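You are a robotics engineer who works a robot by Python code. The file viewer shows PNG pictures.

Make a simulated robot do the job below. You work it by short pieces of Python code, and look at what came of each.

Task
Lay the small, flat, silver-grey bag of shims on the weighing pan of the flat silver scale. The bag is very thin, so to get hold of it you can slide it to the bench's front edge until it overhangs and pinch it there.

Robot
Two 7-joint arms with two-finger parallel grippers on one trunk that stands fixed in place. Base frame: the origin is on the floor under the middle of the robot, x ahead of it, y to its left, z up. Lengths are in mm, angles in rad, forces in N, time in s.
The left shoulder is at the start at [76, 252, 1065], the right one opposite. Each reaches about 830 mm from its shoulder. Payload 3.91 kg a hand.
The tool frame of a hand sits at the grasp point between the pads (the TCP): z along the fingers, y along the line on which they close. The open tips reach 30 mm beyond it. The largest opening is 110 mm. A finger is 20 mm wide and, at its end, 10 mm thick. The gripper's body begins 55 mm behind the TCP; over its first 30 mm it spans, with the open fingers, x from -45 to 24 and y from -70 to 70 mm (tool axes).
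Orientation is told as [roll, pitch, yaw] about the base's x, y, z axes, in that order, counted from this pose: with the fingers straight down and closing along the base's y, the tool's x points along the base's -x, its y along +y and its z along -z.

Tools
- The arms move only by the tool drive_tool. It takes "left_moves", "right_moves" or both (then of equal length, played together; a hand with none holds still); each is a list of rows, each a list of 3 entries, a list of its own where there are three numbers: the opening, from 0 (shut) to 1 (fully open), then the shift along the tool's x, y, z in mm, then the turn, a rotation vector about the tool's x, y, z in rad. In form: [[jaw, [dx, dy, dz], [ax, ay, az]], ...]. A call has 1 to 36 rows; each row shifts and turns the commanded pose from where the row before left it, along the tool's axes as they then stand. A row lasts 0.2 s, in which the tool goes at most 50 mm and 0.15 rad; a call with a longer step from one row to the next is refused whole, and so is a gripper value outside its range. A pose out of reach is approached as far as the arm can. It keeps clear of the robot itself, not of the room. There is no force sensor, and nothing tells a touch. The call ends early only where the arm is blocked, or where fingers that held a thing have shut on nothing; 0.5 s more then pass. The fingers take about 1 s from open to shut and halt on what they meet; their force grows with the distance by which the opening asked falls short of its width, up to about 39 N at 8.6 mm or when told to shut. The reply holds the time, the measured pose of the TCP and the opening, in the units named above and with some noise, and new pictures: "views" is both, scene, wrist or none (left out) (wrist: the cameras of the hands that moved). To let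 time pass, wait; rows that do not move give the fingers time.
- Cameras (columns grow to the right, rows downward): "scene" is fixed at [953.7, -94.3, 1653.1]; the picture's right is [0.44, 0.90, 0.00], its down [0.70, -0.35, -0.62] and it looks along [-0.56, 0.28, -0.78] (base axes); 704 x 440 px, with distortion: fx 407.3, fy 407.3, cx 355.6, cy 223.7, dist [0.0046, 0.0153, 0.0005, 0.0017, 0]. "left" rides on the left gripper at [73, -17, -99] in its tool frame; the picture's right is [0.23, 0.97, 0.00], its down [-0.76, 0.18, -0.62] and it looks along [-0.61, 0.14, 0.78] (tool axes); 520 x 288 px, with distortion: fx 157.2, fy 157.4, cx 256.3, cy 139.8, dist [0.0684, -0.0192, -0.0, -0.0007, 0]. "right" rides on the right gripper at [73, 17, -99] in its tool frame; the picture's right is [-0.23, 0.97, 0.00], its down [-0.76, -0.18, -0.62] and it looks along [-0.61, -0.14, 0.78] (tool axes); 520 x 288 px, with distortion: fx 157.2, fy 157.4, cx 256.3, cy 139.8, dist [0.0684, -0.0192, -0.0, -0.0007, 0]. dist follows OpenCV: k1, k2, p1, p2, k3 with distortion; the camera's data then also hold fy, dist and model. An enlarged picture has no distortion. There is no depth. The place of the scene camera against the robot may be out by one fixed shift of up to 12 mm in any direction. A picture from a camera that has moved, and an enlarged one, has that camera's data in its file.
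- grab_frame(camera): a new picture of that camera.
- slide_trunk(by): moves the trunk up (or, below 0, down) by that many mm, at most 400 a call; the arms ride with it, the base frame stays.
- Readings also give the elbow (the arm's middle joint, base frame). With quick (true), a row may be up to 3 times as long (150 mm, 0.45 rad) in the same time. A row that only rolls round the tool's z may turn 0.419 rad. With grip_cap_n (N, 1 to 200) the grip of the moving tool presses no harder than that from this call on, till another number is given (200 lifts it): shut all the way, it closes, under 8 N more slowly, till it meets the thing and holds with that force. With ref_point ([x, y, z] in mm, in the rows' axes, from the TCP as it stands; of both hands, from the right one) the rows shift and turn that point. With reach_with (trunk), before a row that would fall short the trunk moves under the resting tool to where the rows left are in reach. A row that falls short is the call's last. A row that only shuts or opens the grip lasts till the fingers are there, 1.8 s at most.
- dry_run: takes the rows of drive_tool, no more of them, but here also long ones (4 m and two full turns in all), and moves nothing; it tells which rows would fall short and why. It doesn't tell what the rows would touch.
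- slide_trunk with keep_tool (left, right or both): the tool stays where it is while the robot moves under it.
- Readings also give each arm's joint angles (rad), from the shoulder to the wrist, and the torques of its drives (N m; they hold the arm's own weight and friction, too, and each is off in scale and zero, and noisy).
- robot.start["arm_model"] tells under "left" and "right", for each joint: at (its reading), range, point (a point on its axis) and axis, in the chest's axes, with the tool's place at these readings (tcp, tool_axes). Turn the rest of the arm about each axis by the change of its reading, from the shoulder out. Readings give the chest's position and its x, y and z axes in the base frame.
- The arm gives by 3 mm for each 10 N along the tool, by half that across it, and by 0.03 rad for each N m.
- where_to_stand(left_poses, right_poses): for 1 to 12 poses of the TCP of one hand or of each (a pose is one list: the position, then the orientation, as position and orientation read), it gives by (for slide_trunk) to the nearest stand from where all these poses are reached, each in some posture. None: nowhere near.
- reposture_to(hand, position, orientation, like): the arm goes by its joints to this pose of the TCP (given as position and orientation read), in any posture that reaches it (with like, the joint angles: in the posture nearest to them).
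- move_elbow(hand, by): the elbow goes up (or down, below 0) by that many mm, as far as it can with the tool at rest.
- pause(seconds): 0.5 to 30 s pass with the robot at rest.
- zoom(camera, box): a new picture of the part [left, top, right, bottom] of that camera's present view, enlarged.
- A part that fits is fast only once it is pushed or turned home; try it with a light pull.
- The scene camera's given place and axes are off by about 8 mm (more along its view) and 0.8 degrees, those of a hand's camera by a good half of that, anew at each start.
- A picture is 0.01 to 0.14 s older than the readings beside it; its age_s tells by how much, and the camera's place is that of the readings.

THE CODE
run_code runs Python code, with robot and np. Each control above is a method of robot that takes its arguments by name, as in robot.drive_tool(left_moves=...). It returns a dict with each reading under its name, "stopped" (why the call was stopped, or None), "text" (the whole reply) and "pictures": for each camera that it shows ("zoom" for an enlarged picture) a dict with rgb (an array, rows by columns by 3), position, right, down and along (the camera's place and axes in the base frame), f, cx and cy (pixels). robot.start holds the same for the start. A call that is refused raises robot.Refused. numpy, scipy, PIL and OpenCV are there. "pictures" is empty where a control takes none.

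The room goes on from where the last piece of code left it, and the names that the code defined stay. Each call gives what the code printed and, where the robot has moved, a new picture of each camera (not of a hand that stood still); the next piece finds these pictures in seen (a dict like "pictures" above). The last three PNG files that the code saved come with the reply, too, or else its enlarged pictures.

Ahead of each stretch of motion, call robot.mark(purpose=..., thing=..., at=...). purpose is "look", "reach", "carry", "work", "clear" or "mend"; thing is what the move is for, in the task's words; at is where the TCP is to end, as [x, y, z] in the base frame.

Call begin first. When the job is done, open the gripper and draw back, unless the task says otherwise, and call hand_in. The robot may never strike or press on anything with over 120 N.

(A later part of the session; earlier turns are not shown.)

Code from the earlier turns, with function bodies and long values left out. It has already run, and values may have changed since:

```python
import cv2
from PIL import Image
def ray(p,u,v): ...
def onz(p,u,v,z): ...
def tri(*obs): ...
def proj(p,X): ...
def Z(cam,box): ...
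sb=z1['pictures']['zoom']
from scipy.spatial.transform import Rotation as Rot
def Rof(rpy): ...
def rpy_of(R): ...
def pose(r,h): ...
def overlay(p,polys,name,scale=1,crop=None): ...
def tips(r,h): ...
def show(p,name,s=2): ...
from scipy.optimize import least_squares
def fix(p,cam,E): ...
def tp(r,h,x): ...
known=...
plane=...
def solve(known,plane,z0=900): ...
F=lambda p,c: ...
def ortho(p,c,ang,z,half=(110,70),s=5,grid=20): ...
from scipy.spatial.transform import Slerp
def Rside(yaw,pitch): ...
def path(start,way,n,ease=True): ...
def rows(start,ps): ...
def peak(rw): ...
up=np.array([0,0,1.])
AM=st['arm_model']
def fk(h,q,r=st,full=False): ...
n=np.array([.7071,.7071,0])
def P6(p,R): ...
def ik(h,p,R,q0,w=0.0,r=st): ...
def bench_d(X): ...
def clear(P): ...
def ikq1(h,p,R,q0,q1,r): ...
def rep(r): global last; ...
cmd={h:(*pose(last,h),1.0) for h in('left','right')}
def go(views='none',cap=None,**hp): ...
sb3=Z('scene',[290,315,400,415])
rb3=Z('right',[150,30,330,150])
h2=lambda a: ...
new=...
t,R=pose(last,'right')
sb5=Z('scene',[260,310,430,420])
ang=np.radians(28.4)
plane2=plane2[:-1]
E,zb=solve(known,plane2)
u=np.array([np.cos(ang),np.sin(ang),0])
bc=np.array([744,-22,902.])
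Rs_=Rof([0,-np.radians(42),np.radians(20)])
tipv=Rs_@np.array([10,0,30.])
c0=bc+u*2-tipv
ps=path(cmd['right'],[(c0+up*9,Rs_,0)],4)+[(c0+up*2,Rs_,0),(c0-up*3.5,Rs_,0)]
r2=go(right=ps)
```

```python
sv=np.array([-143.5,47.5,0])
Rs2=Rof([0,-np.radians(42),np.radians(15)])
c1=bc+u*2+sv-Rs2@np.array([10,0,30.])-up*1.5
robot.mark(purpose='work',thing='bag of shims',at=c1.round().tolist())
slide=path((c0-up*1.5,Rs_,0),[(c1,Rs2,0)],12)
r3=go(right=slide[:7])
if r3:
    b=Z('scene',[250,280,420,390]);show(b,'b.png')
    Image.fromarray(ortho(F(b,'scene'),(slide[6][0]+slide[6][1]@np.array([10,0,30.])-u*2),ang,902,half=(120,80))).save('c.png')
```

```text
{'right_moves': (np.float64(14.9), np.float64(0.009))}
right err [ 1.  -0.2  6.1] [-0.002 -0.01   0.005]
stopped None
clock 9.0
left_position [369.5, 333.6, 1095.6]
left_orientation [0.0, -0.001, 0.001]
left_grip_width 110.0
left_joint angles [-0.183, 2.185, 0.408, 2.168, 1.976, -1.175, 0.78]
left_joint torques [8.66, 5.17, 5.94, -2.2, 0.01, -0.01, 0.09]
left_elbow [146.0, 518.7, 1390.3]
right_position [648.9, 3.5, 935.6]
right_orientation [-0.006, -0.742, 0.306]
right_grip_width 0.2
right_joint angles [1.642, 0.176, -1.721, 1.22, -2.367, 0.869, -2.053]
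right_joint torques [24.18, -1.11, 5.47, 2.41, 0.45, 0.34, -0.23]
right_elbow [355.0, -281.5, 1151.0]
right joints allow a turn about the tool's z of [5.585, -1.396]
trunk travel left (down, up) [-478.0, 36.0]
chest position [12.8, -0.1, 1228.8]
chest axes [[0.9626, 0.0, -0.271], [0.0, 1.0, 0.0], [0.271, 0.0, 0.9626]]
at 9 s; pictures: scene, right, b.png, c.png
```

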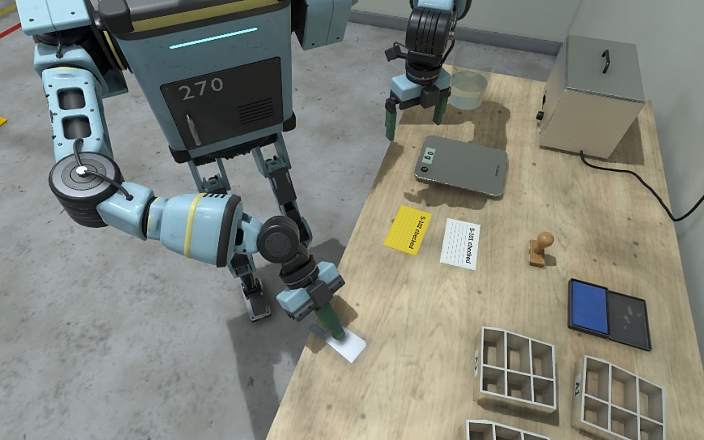

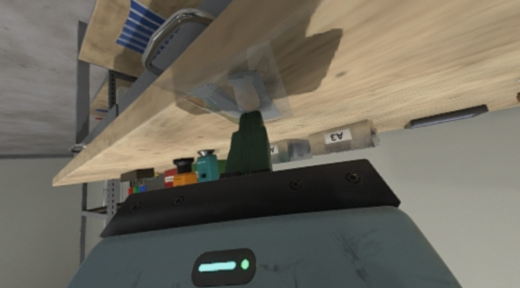

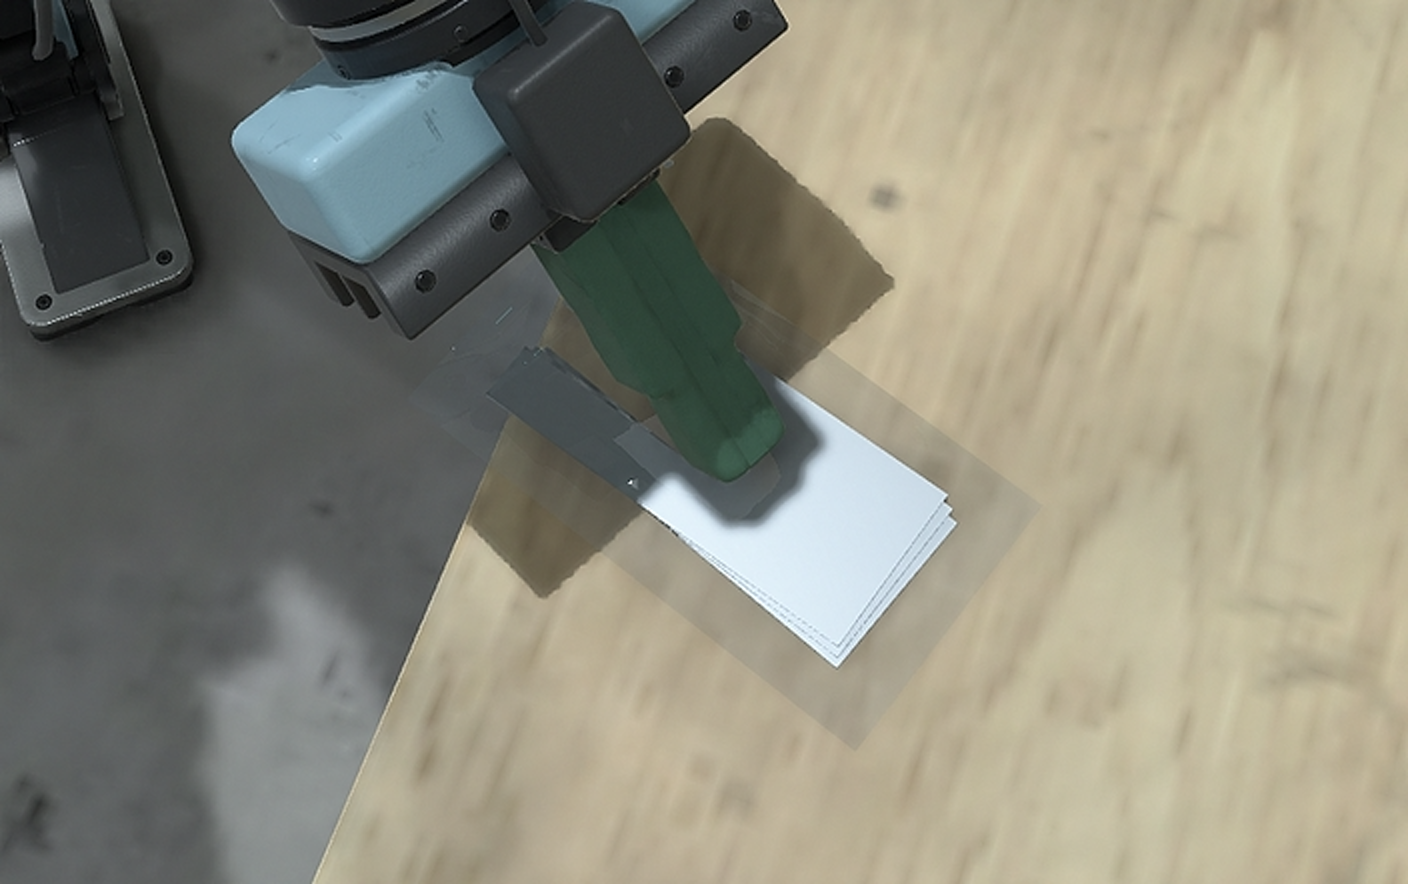

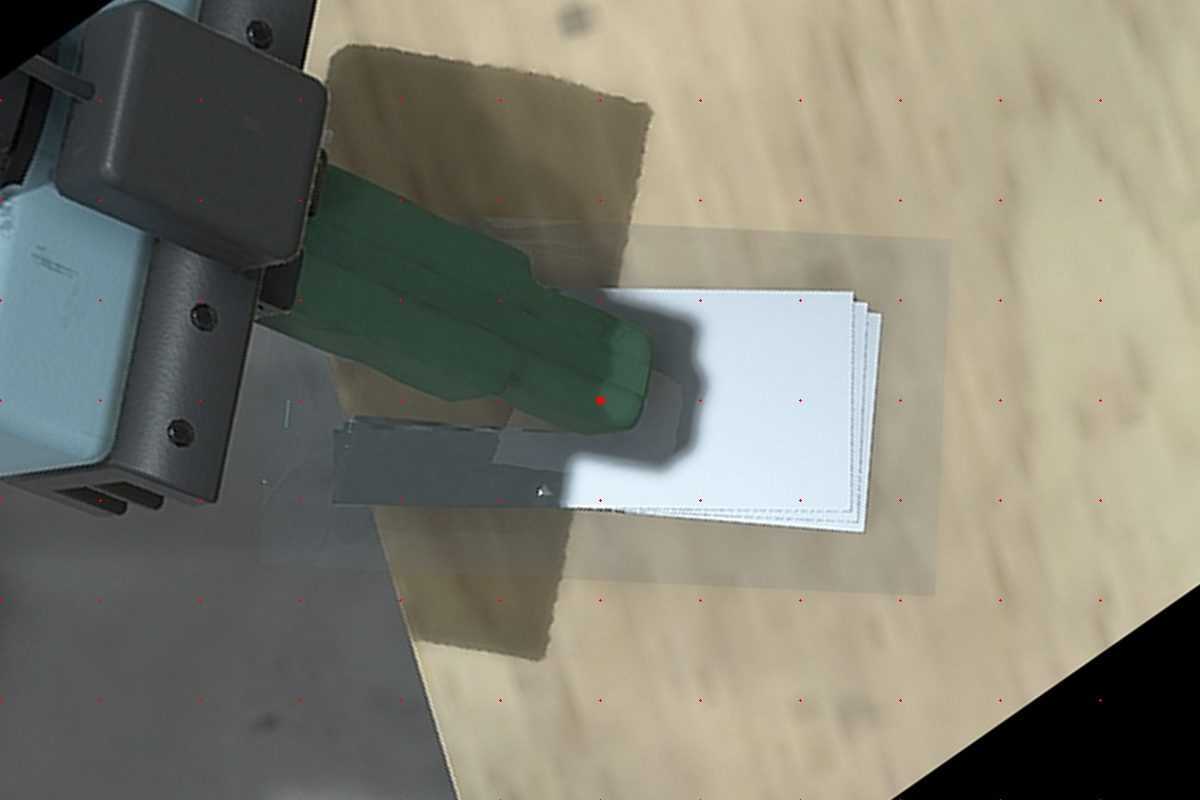

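```python
r4=go(right=slide[7:])
if r4 and not r4['stopped']:
    park=np.array([530,-240,1050.])
    robot.mark(purpose='clear',thing='bag of shims',at=park.tolist())
    s0=(c1+up*14,Rs2,0)
    r5=go(right=[s0]+path(s0,[(c1+[-5,-25,55],Rs2,0),(park,Rof([0,-np.radians(35),np.radians(10)]),0)],10))
    b=Z('scene',[260,250,430,360]);show(b,'b.png')
    ang=np.radians(24)
    Image.fromarray(ortho(F(b,'scene'),(601,26),ang,902,half=(120,80))).save('c.png')
```

```text
{'right_moves': (np.float64(14.9), np.float64(0.009))}
right err [ 1.9 -1.6  5.6] [ 0.001 -0.009  0.003]
stopped None
clock 10.5
left_position [370.5, 334.4, 1095.4]
left_orientation [0.0, -0.001, 0.001]
left_grip_width 110.0
left_joint angles [-0.183, 2.185, 0.408, 2.168, 1.976, -1.175, 0.78]
left_joint torques [8.32, 5.32, 6.04, -2.28, 0.06, 0.01, 0.03]
left_elbow [146.0, 518.7, 1390.3]
right_position [591.9, 21.6, 935.1]
right_orientation [-0.002, -0.742, 0.266]
right_grip_width 0.2
right_joint angles [1.63, 0.199, -1.731, 1.447, -2.492, 1.042, -1.836]
right_joint torques [19.91, -2.44, 4.81, 4.02, 0.94, 0.04, -0.21]
right_elbow [353.2, -287.7, 1146.6]
right joints allow a turn about the tool's z of [5.236, -1.745]
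trunk travel left (down, up) [-478.0, 36.0]
chest position [12.9, -0.2, 1228.8]
chest axes [[0.9626, 0.0, -0.271], [0.0, 1.0, 0.0001], [0.271, -0.0001, 0.9626]]
{'right_moves': (np.float64(42.6), np.float64(0.022))}
right err [0.7 1.6 3.3] [0.001 0.001 0.005]
stopped None
clock 13.2
left_position [370.7, 334.3, 1095.4]
left_orientation [0.0, -0.001, 0.001]
left_grip_width 110.0
left_joint angles [-0.182, 2.185, 0.408, 2.168, 1.976, -1.175, 0.78]
left_joint torques [8.58, 5.53, 5.97, -2.41, -0.02, -0.03, 0.09]
left_elbow [146.0, 518.7, 1390.3]
right_position [530.7, -238.4, 1053.3]
right_orientation [0.001, -0.61, 0.179]
right_grip_width 0.2
right_joint angles [1.855, 0.97, -1.628, 2.021, -2.086, 1.152, -2.15]
right_joint torques [22.89, -0.43, 7.19, 1.52, -0.37, -0.17, -0.26]
right_elbow [244.4, -508.9, 1224.6]
right joints allow a turn about the tool's z of [5.934, -0.873]
trunk travel left (down, up) [-478.0, 36.0]
chest position [13.1, -0.2, 1228.8]
chest axes [[0.9625, -0.0001, -0.2714], [0.0001, 1.0, 0.0001], [0.2714, -0.0001, 0.9625]]
at 13 s; pictures: scene, right, b.png, c.png
```

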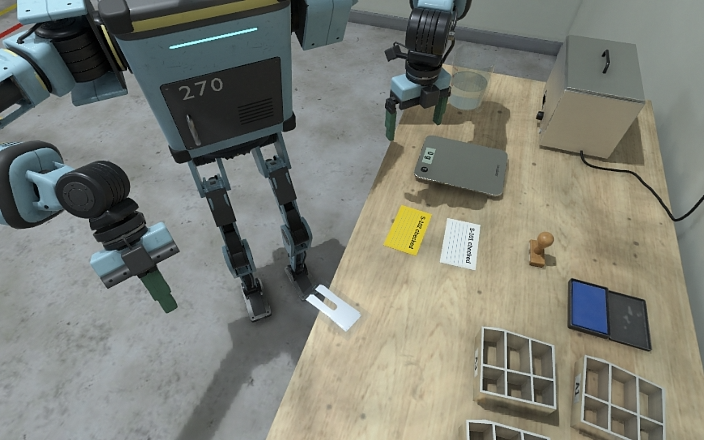

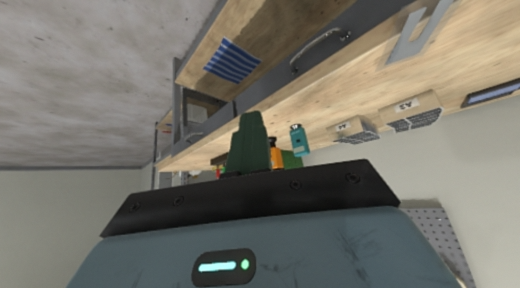

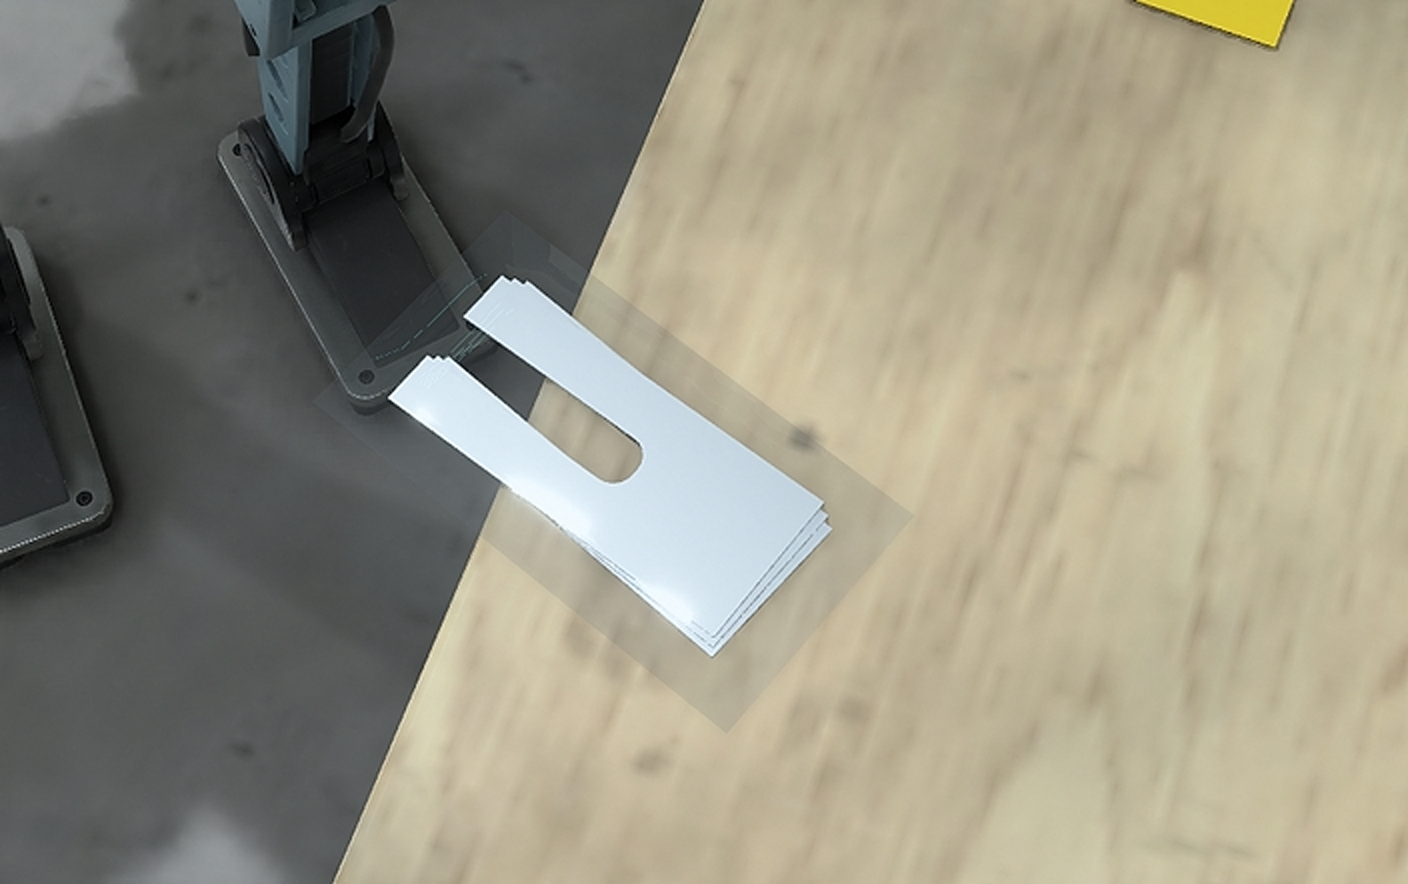

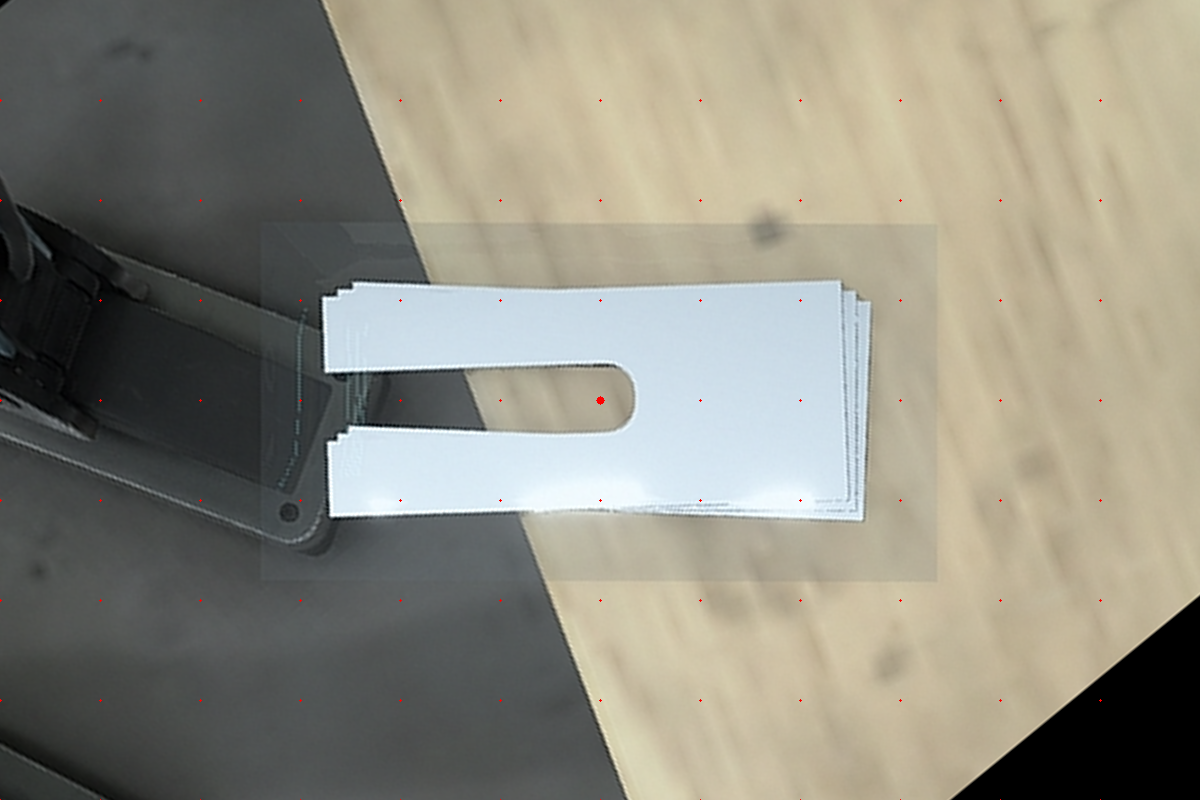

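```python
u=np.array([np.cos(ang),np.sin(ang),0]);v_=np.array([-u[1],u[0],0]);bc=np.array([601,26,903.])
Rp=Rside(ang,0);pin=bc-u*65.5
qs=np.array(last['left_joint angles'])
for goal,Rg,q1 in[(pin-u*65+up*15,Rp,1.3),(pin-u*65+up*15,Rp,1.6),(np.array([430,150,1030.]),Rof([0.9,0,0])@np.eye(3),1.8)]:
    if q1==1.8: Rg=Slerp([0,1],Rot.from_matrix([cmd['left'][1],Rp]))(0.55).as_matrix()
    q,er=ikq1('left',goal,Rg,np.array([1.3,.1,-1.7,1.5,0,-1.7,0.4]),q1,last);print(q.round(2),round(er,1))
    for f in np.linspace(0,1,11):
        T,R,P=fk('left',qs+(q-qs)*f,last,True);print('  ',round(f,1),T.round(),round(T@n),'elb',P[3].round(),'wr',P[5].round(),round(clear(P)))
rh=Z('right',[260,0,480,110])
```

```text
[ 1.3  -0.14 -1.95  1.31 -0.28 -2.03  0.43] 0.0
   0.0 [ 370.  334. 1095.] 498 elb [ 146.  517. 1392.] wr [ 370.  334. 1285.] 384
   0.1 [ 372.  436. 1062.] 571 elb [ 100.  559. 1337.] wr [ 365.  425. 1251.] 350
   0.2 [352. 504. 997.] 605 elb [  70.  581. 1265.] wr [ 352.  485. 1186.] 285
   0.3 [330. 525. 913.] 604 elb [  61.  583. 1186.] wr [ 346.  501. 1101.] 200
   0.4 [319. 500. 829.] 580 elb [  74.  563. 1110.] wr [ 352.  469. 1014.] 113
   0.5 [327. 442. 763.] 544 elb [ 107.  525. 1045.] wr [367. 394. 943.] 42
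   0.6 [353. 364. 727.] 507 elb [ 153.  470. 1001.] wr [382. 289. 899.] 0
   0.7 [394. 275. 724.] 473 elb [204. 403. 980.] wr [385. 173. 884.] 19
   0.8 [440. 180. 758.] 438 elb [251. 329. 983.] wr [372.  61. 889.] 68
   0.9 [476.  78. 826.] 391 elb [ 287.  252. 1006.] wr [343. -33. 904.] 111
   1.0 [482. -27. 918.] 322 elb [ 305.  177. 1045.] wr [ 308. -104.  918.] 165
[ 1.6  -0.34 -2.37  1.31  0.38 -2.02  0.85] 0.0
   0.0 [ 370.  334. 1095.] 498 elb [ 146.  517. 1392.] wr [ 370.  334. 1285.] 384
   0.1 [ 361.  430. 1056.] 559 elb [  94.  562. 1332.] wr [ 361.  432. 1246.] 345
   0.2 [333. 477. 981.] 573 elb [  65.  583. 1252.] wr [ 347.  489. 1170.] 269
   0.3 [309. 466. 890.] 548 elb [  64.  579. 1166.] wr [ 345.  488. 1076.] 175
   0.4 [298. 408. 809.] 499 elb [  92.  551. 1088.] wr [358. 431. 988.] 87
   0.5 [300. 325. 754.] 443 elb [ 140.  502. 1030.] wr [376. 330. 929.] 28
   0.6 [315. 242. 729.] 394 elb [ 200.  436. 1001.] wr [384. 209. 903.] 2
   0.7 [344. 170. 731.] 363 elb [ 258.  359. 1002.] wr [374.  92. 901.] 63
   0.8 [389. 109. 761.] 352 elb [ 303.  278. 1029.] wr [347.  -3. 909.] 110
   0.9 [443.  46. 823.] 346 elb [ 326.  197. 1074.] wr [320. -67. 914.] 166
   1.0 [482. -27. 918.] 322 elb [ 325.  121. 1128.] wr [ 308. -104.  918.] 225
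[ 1.8   0.4  -1.77  2.15  0.84 -2.11  1.12] 0.0
   0.0 [ 370.  334. 1095.] 498 elb [ 146.  517. 1392.] wr [ 370.  334. 1285.] 384
   0.1 [ 353.  399. 1083.] 531 elb [  98.  551. 1357.] wr [ 352.  396. 1273.] 372
   0.2 [ 333.  433. 1054.] 542 elb [  67.  574. 1305.] wr [ 336.  434. 1244.] 343
   0.3 [ 321.  436. 1016.] 535 elb [  59.  584. 1246.] wr [ 330.  443. 1205.] 304
   0.4 [322. 413. 978.] 519 elb [  73.  582. 1188.] wr [ 338.  424. 1167.] 266
   0.5 [334. 371. 952.] 498 elb [ 108.  566. 1141.] wr [ 354.  379. 1140.] 239
   0.6 [352. 319. 940.] 475 elb [ 159.  540. 1111.] wr [ 370.  315. 1129.] 210
   0.7 [372. 267. 943.] 452 elb [ 216.  503. 1103.] wr [ 377.  241. 1131.] 202
   0.8 [393. 220. 961.] 433 elb [ 272.  459. 1117.] wr [ 369.  166. 1141.] 216
   0.9 [412. 181. 990.] 420 elb [ 319.  408. 1153.] wr [ 348.  101. 1149.] 250
   1.0 [ 430.  150. 1030.] 410 elb [ 350.  354. 1203.] wr [ 320.   51. 1149.] 277
at 13 s; pictures: 143_zoom.png
```

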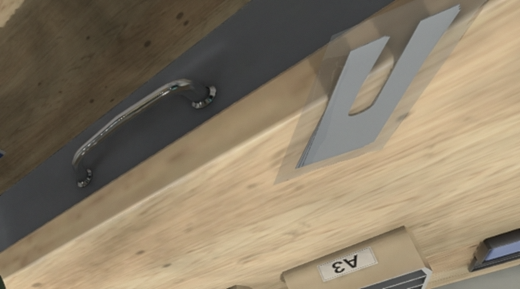

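```python
lo,hi=np.array(AM['left']['range']).T
T0,Ra=fk('left',qs,last)
sl_=Slerp([0,1],Rot.from_matrix([Ra,Rside(np.radians(12),0)]))
def cost(q,goal,fr):
    T1,R1=fk('left',q,last);r=list((T1-goal)/25)+list(cv2.Rodrigues(sl_(fr).as_matrix().T@R1)[0].ravel()/0.15)
    s2=Slerp([0,1],Rot.from_matrix([Ra,R1]))
    for f in(.2,.4,.6,.8):
        T,R=fk('left',qs+(q-qs)*f,last);r+=list((T-T0-(T1-T0)*f)/40)+list(cv2.Rodrigues(s2(f).as_matrix().T@R)[0].ravel()/0.4)
    r+=[max(0,q[1]-1.0)*20]+list(np.maximum(0,0.25-np.minimum(q-lo,hi-q))*20)
    return r
sols=[]
for goal,fr in[([400,260,1080],.2),([430,200,1060],.3),([450,150,1040],.4)]:
    q=least_squares(cost,[2.0,.7,-1.8,2.1,1.3,-1.6,.8],args=(np.array(goal),fr)).x;sols.append(q);print(q.round(2))
    for f in np.linspace(0,1,6):
        T,R,P=fk('left',qs+(q-qs)*f,last,True);print('  ',round(f,1),T.round(),rpy_of(R).round(2),'elb',P[3].round(),'wr',P[5].round())
print(rpy_of(Rp))
for yaw in(10,15,20,24):
  for back in(0,45):
    R=Rside(np.radians(yaw),0)
    print(yaw,back,[ikq1('left',pin-R[:,2]*back,R,np.array([1.3,.1,-1.7,1.5,0,-1.7,0.4]),q1,last)[0].round(2) for q1 in(1.0,1.3)])
```

```text
[ 2.6   0.92 -2.28  2.28  1.64 -1.28  1.  ]
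   0.0 [ 370.  334. 1095.] [-0. -0.  0.] elb [ 146.  517. 1392.] wr [ 370.  334. 1285.]
   0.2 [ 343.  410. 1093.] [-0.15 -0.07  0.3 ] elb [  51.  564. 1340.] wr [ 323.  433. 1280.]
   0.4 [ 342.  383. 1059.] [-0.36 -0.03  0.34] elb [  40.  585. 1252.] wr [ 314.  444. 1236.]
   0.6 [ 362.  300. 1047.] [-0.44 -0.04  0.16] elb [ 107.  577. 1207.] wr [ 343.  379. 1219.]
   0.8 [ 373.  240. 1058.] [-0.27 -0.1  -0.09] elb [ 186.  547. 1249.] wr [ 359.  292. 1240.]
   1.0 [ 389.  265. 1087.] [ 0.14 -0.17 -0.23] elb [ 205.  503. 1360.] wr [ 352.  246. 1272.]
[ 2.48  0.71 -2.2   2.27  1.46 -1.24  1.15]
   0.0 [ 370.  334. 1095.] [-0. -0.  0.] elb [ 146.  517. 1392.] wr [ 370.  334. 1285.]
   0.2 [ 348.  407. 1083.] [-0.17 -0.07  0.31] elb [  54.  569. 1327.] wr [ 326.  433. 1270.]
   0.4 [ 354.  365. 1043.] [-0.38 -0.03  0.35] elb [  57.  585. 1230.] wr [ 324.  430. 1219.]
   0.6 [ 377.  263. 1033.] [-0.45 -0.06  0.14] elb [ 142.  565. 1186.] wr [ 355.  343. 1203.]
   0.8 [ 386.  188. 1043.] [-0.24 -0.17 -0.15] elb [ 234.  517. 1241.] wr [ 363.  237. 1225.]
   1.0 [ 410.  210. 1070.] [ 0.26 -0.26 -0.38] elb [ 258.  452. 1367.] wr [ 349.  182. 1248.]
[ 2.41  0.53 -2.19  2.26  1.3  -1.25  1.25]
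   0.0 [ 370.  334. 1095.] [-0. -0.  0.] elb [ 146.  517. 1392.] wr [ 370.  334. 1285.]
   0.2 [ 350.  406. 1074.] [-0.18 -0.07  0.33] elb [  57.  572. 1315.] wr [ 327.  434. 1261.]
   0.4 [ 362.  352. 1027.] [-0.4  -0.03  0.35] elb [  71.  583. 1209.] wr [ 332.  418. 1203.]
   0.6 [ 386.  231. 1019.] [-0.45 -0.08  0.11] elb [ 170.  551. 1168.] wr [ 363.  312. 1190.]
   0.8 [ 391.  145. 1030.] [-0.19 -0.22 -0.23] elb [ 271.  486. 1232.] wr [ 359.  191. 1211.]
   1.0 [ 421.  165. 1055.] [ 0.38 -0.32 -0.54] elb [ 293.  400. 1370.] wr [ 337.  133. 1222.]
[ 1.57079633  0.         -1.15191731]
10 0 [array([ 1.  ,  0.08, -1.48,  1.36, -0.84, -1.48,  0.17]), array([ 1.3 ,  0.05, -1.91,  1.36, -0.46, -1.68,  0.42])]
10 45 [array([ 1.  ,  0.1 , -1.59,  1.47, -0.83, -1.62,  0.16]), array([ 1.3 ,  0.03, -1.97,  1.47, -0.44, -1.82,  0.43])]
15 0 [array([ 1.  ,  0.03, -1.47,  1.29, -0.84, -1.55,  0.17]), array([ 1.3 , -0.01, -1.91,  1.29, -0.4 , -1.74,  0.43])]
15 45 [array([ 1.  ,  0.03, -1.58,  1.39, -0.81, -1.69,  0.16]), array([ 1.3 , -0.03, -1.97,  1.39, -0.38, -1.88,  0.44])]
20 0 [array([ 1.  , -0.02, -1.46,  1.22, -0.83, -1.62,  0.17]), array([ 1.3 , -0.06, -1.91,  1.22, -0.35, -1.8 ,  0.44])]
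20 45 [array([ 1.  , -0.03, -1.56,  1.31, -0.8 , -1.76,  0.17]), array([ 1.3 , -0.09, -1.97,  1.31, -0.31, -1.93,  0.46])]
24 0 [array([ 1.  , -0.07, -1.44,  1.16, -0.83, -1.67,  0.18]), array([ 1.3 , -0.1 , -1.91,  1.16, -0.3 , -1.84,  0.46])]
24 45 [array([ 1.  , -0.09, -1.55,  1.23, -0.79, -1.8 ,  0.18]), array([ 1.3 , -0.14, -1.97,  1.23, -0.26, -1.96,  0.47])]
at 13 s; pictures: none, as the robot has not moved
```

```python
qm=least_squares(lambda q:cost(q,np.array([425,200,1065]),.35)+[max(0,q[0]-2.1)*30],[2.0,.7,-1.8,2.1,1.3,-1.6,.8]).x;print(qm.round(2))
zs=[]
for f in np.linspace(0,1,11):
    T,R,P=fk('left',qs+(qm-qs)*f,last,True);zl=min((T+R@np.array([0,s*68,30]))[2] for s in(1,-1));zs.append(zl)
    print('  ',round(f,1),T.round(),rpy_of(R).round(2),'elb',P[3].round(),'tip z',round(zl))
if min(zs)>945:
    robot.mark(purpose='reach',thing='bag of shims',at=pin.round().tolist())
    try:
        r6=robot.reposture_to(hand='left',position=T.tolist(),orientation=rpy_of(R).tolist(),like=qm.tolist());rep(r6)
        cmd['left']=(T,Rof(rpy_of(R)),1.0)
    except robot.Refused as ex: print('refused',ex)
```

```text
[ 2.11  0.8  -1.79  2.28  1.35 -1.6   1.08]
   0.0 [ 370.  334. 1095.] [-0. -0.  0.] elb [ 146.  517. 1392.] tip z 1065
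   0.1 [ 357.  385. 1097.] [-0.02 -0.04  0.15] elb [  97.  545. 1370.] tip z 1065
   0.2 [ 343.  411. 1085.] [-0.08 -0.05  0.26] elb [  62.  566. 1333.] tip z 1050
   0.3 [ 335.  413. 1065.] [-0.15 -0.04  0.31] elb [  47.  580. 1287.] tip z 1025
   0.4 [ 337.  395. 1044.] [-0.22 -0.02  0.3 ] elb [  53.  585. 1241.] tip z 1000
   0.5 [ 347.  360. 1029.] [-0.26 -0.01  0.24] elb [  79.  582. 1203.] tip z 983
   0.6 [ 359.  318. 1023.] [-0.26 -0.03  0.14] elb [ 119.  572. 1180.] tip z 977
   0.7 [ 371.  275. 1026.] [-0.21 -0.07  0.  ] elb [ 166.  554. 1177.] tip z 982
   0.8 [ 381.  240. 1035.] [-0.1  -0.12 -0.14] elb [ 214.  531. 1194.] tip z 998
   0.9 [ 391.  217. 1048.] [ 0.08 -0.17 -0.29] elb [ 253.  503. 1231.] tip z 1013
   1.0 [ 403.  210. 1067.] [ 0.32 -0.21 -0.42] elb [ 278.  470. 1283.] tip z 1019
stopped None
clock 18.7
left_position [403.4, 209.5, 1067.9]
left_orientation [0.314, -0.21, -0.423]
left_grip_width 110.0
left_joint angles [2.065, 0.808, -1.742, 2.278, 1.342, -1.634, 1.07]
left_joint torques [10.48, -0.7, 6.78, -1.12, -0.38, -0.08, 0.05]
left_elbow [280.0, 470.1, 1273.0]
right_position [531.6, -237.8, 1053.4]
right_orientation [-0.002, -0.607, 0.179]
right_grip_width 0.2
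right_joint angles [1.866, 0.967, -1.642, 2.019, -2.084, 1.147, -2.145]
right_joint torques [21.76, -0.1, 6.85, 0.78, -0.51, -0.2, -0.23]
right_elbow [246.5, -508.9, 1227.9]
trunk travel left (down, up) [-478.0, 36.0]
chest position [12.9, 0.0, 1229.1]
chest axes [[0.9628, 0.0, -0.2703], [0.0, 1.0, -0.0001], [0.2703, 0.0001, 0.9628]]
at 19 s; pictures: scene, left
```

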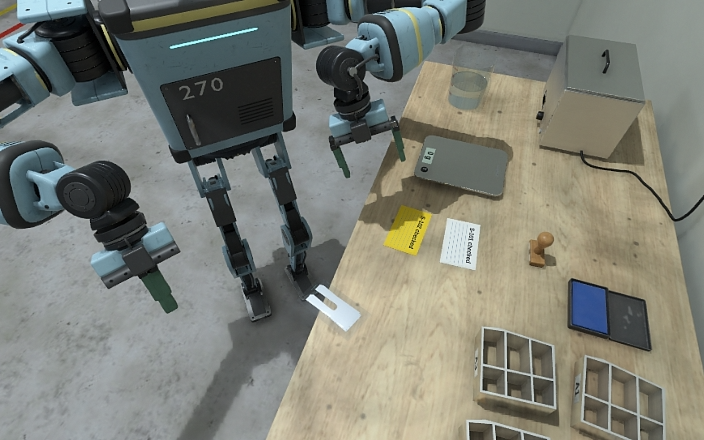

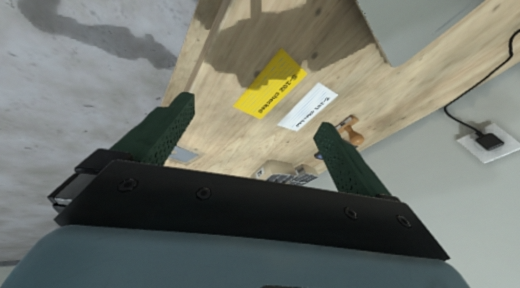

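```python
def handpts(j):
    w=j*55
    P=[[x,s*y,z] for s in(1,-1) for x in(-10,10) for y,z in((w,30),(w+10,30),(w+15,5),(w+15,-55),(w,0),(w,-30))]
    P+=[[x,y,z] for x in(-24,24) for y in(-62,62) for z in(-55,-100)]+[[-45,y,-55] for y in(-20,20)]
    P+=[[73+a,-17+b,-105+c] for a in(-20,20) for b in(-20,20) for c in(-20,20)]
    return np.array(P,float)
def bag_d(X):
    d=X-bc;l=np.abs([d@u,d@v_,d[2]])-[67.5,35.5,3];return np.linalg.norm(np.maximum(l,0))
yawp=np.radians(18);Rp=Rside(yawp,0)
pre=pin-Rp[:,2]*48+up*2
Rmid=Slerp([0,1],Rot.from_matrix([cmd['left'][1],Rside(np.radians(10),0)]))(0.8).as_matrix()
ps=path(cmd['left'],[(np.array([462,15,930.]),Rmid,.5),(pre,Rp,.4)],14)
cl=[(round(min(bench_d(X) for X in p+handpts(j)@R.T)),round(min(bag_d(X) for X in p+handpts(j)@R.T))) for p,R,j in ps];print(cl)
if min(c[0] for c in cl)>25 and min(c[1] for c in cl)>10:
    r7=go(left=ps)
    if r7:
        sp=Z('scene',[240,240,410,350]);lp=Z('left',[180,60,360,170])
        def bagpoly(z): return [np.array([bc[0],bc[1],z])+u*a*67.5+v_*b*35.5 for a,b in((1,1),(1,-1),(-1,-1),(-1,1))]
        overlay(F(sp,'scene'),tips(last,'left')+[bagpoly(902)],'a.png',2);overlay(F(lp,'left'),tips(last,'left')+[bagpoly(902)],'b.png',2);show(lp,'c.png')
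```

```text
[(117, 202), (106, 187), (94, 166), (84, 147), (76, 128), (70, 109), (65, 92), (62, 75), (61, 59), (60, 48), (60, 41), (57, 31), (52, 25), (50, 23)]
{'left_moves': (np.float64(27.0), np.float64(0.118))}
left err [-0.5  2.   0.6] [ 0.003 -0.001  0.001]
stopped None
clock 22.2
left_position [495.0, -13.5, 905.6]
left_orientation [1.573, 0.002, -1.256]
left_grip_width 43.3
left_joint angles [1.618, -0.298, -2.442, 1.358, 0.323, -1.929, 0.894]
left_joint torques [12.54, -1.56, 4.73, -0.82, -0.66, -0.72, 0.08]
left_elbow [329.3, 134.7, 1131.0]
right_position [531.8, -238.1, 1053.0]
right_orientation [0.0, -0.607, 0.179]
right_grip_width 0.2
right_joint angles [1.862, 0.967, -1.644, 2.018, -2.086, 1.145, -2.145]
right_joint torques [23.0, 0.2, 6.97, 1.63, -0.53, -0.1, -0.27]
right_elbow [244.2, -510.3, 1228.6]
left joints allow a turn about the tool's z of [0.175, -2.967]
trunk travel left (down, up) [-478.0, 36.0]
chest position [12.6, 0.7, 1228.6]
chest axes [[0.9632, 0.0, -0.2687], [0.0, 1.0, 0.0], [0.2687, 0.0, 0.9632]]
at 22 s; pictures: scene, left, a.png, b.png, c.png
```

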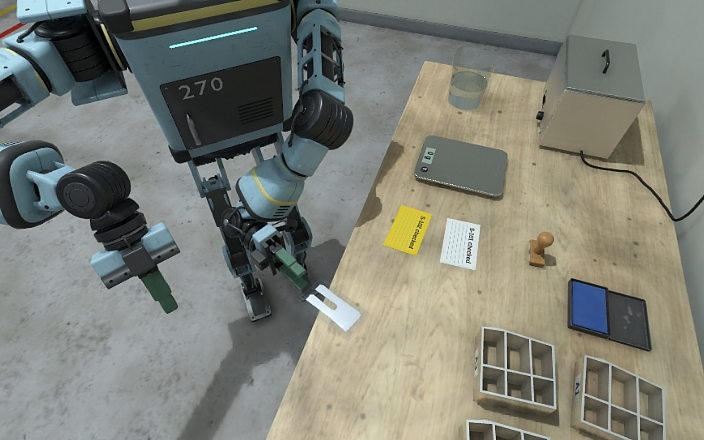

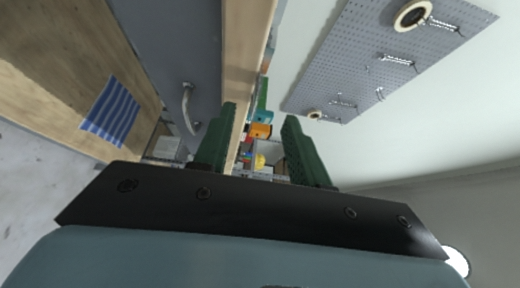

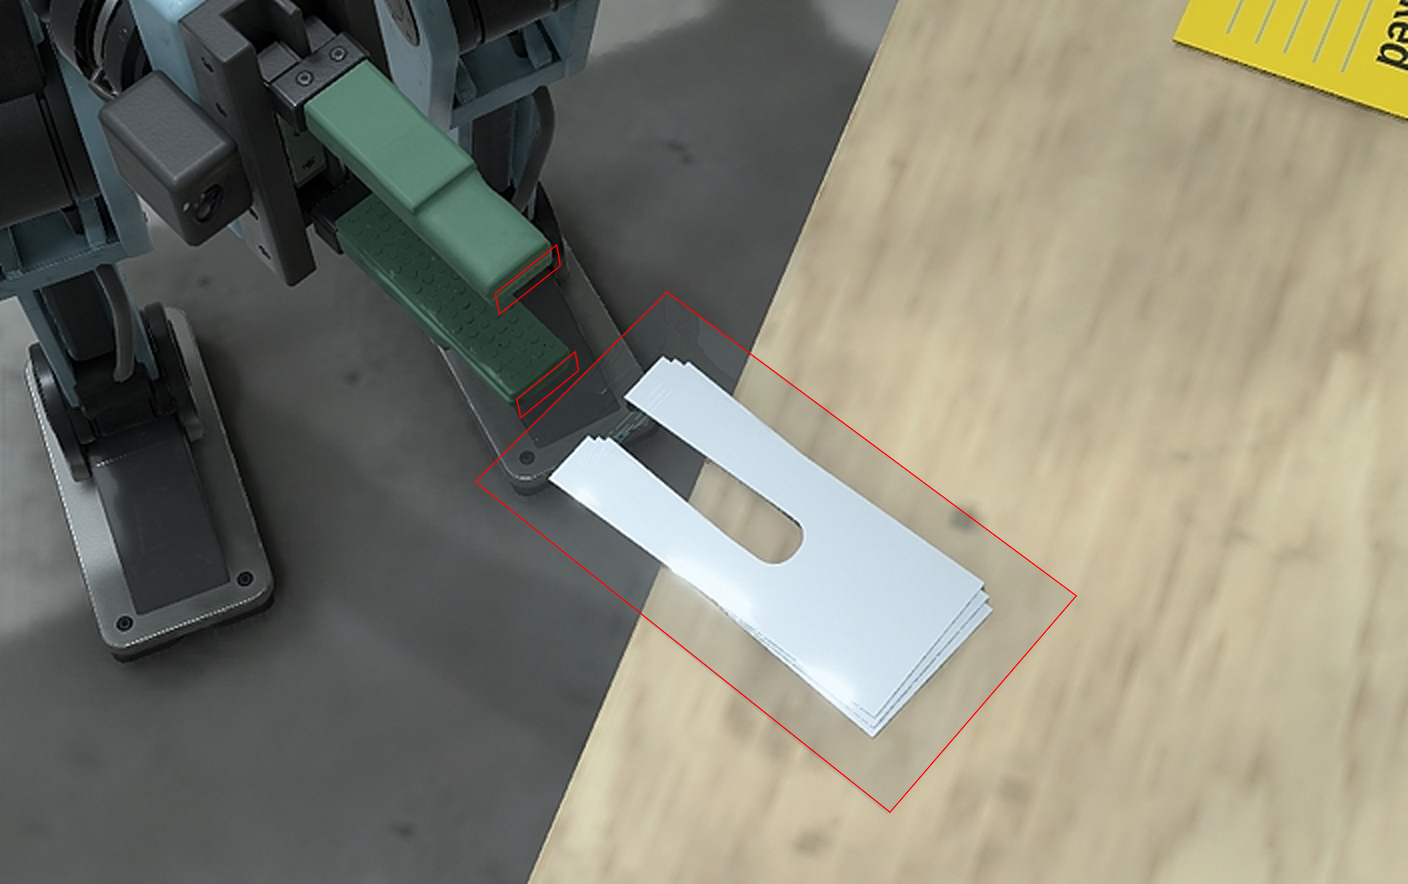

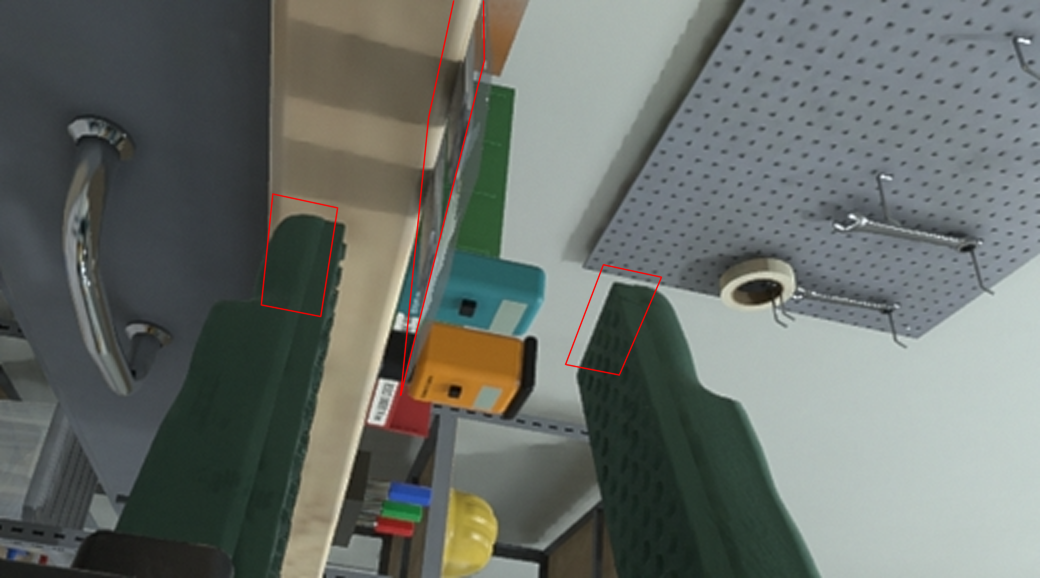

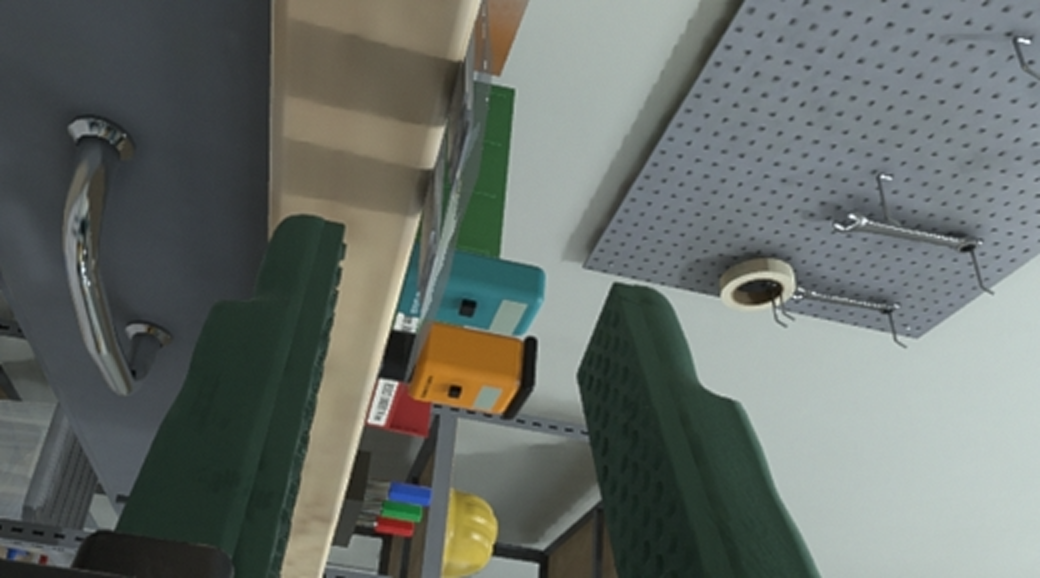

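```python
pg=pin+up*1.0-v_*1.0
robot.mark(purpose='reach',thing='bag of shims',at=pg.round().tolist())
r8=go(left=path(cmd['left'],[(pg,Rp,.25)],5)+[(pg,Rp,0)],cap=25)
if r8:
    sp=Z('scene',[240,240,410,350]);lp=Z('left',[170,30,370,170])
    overlay(F(sp,'scene'),tips(last,'left')+[bagpoly(902)],'a.png',2);show(lp,'c.png')
```

```text
{'left_moves': (np.float64(15.0), np.float64(0.0))}
left err [-0.9  1.1 -0.2] [-0.001  0.002 -0.002]
stopped None
clock 25.3
left_position [540.7, -0.5, 903.8]
left_orientation [1.569, 0.0, -1.259]
left_grip_width 5.4
left_joint angles [1.545, -0.185, -2.313, 1.25, 0.115, -1.813, 0.757]
left_joint torques [13.45, -1.77, 5.21, -1.05, -0.93, -0.81, 0.01]
left_elbow [336.5, 172.5, 1110.1]
right_position [531.8, -238.0, 1053.2]
right_orientation [-0.002, -0.607, 0.179]
right_grip_width 0.2
right_joint angles [1.861, 0.967, -1.644, 2.016, -2.086, 1.145, -2.145]
right_joint torques [22.72, -0.11, 7.27, 1.3, -0.56, -0.24, -0.27]
right_elbow [246.3, -510.6, 1227.3]
left joints allow a turn about the tool's z of [1.047, -2.967]
trunk travel left (down, up) [-478.0, 36.0]
chest position [12.3, 0.7, 1228.9]
chest axes [[0.9636, 0.0, -0.2674], [0.0, 1.0, 0.0], [0.2674, 0.0, 0.9636]]
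at 25 s; pictures: scene, left, a.png, c.png
```

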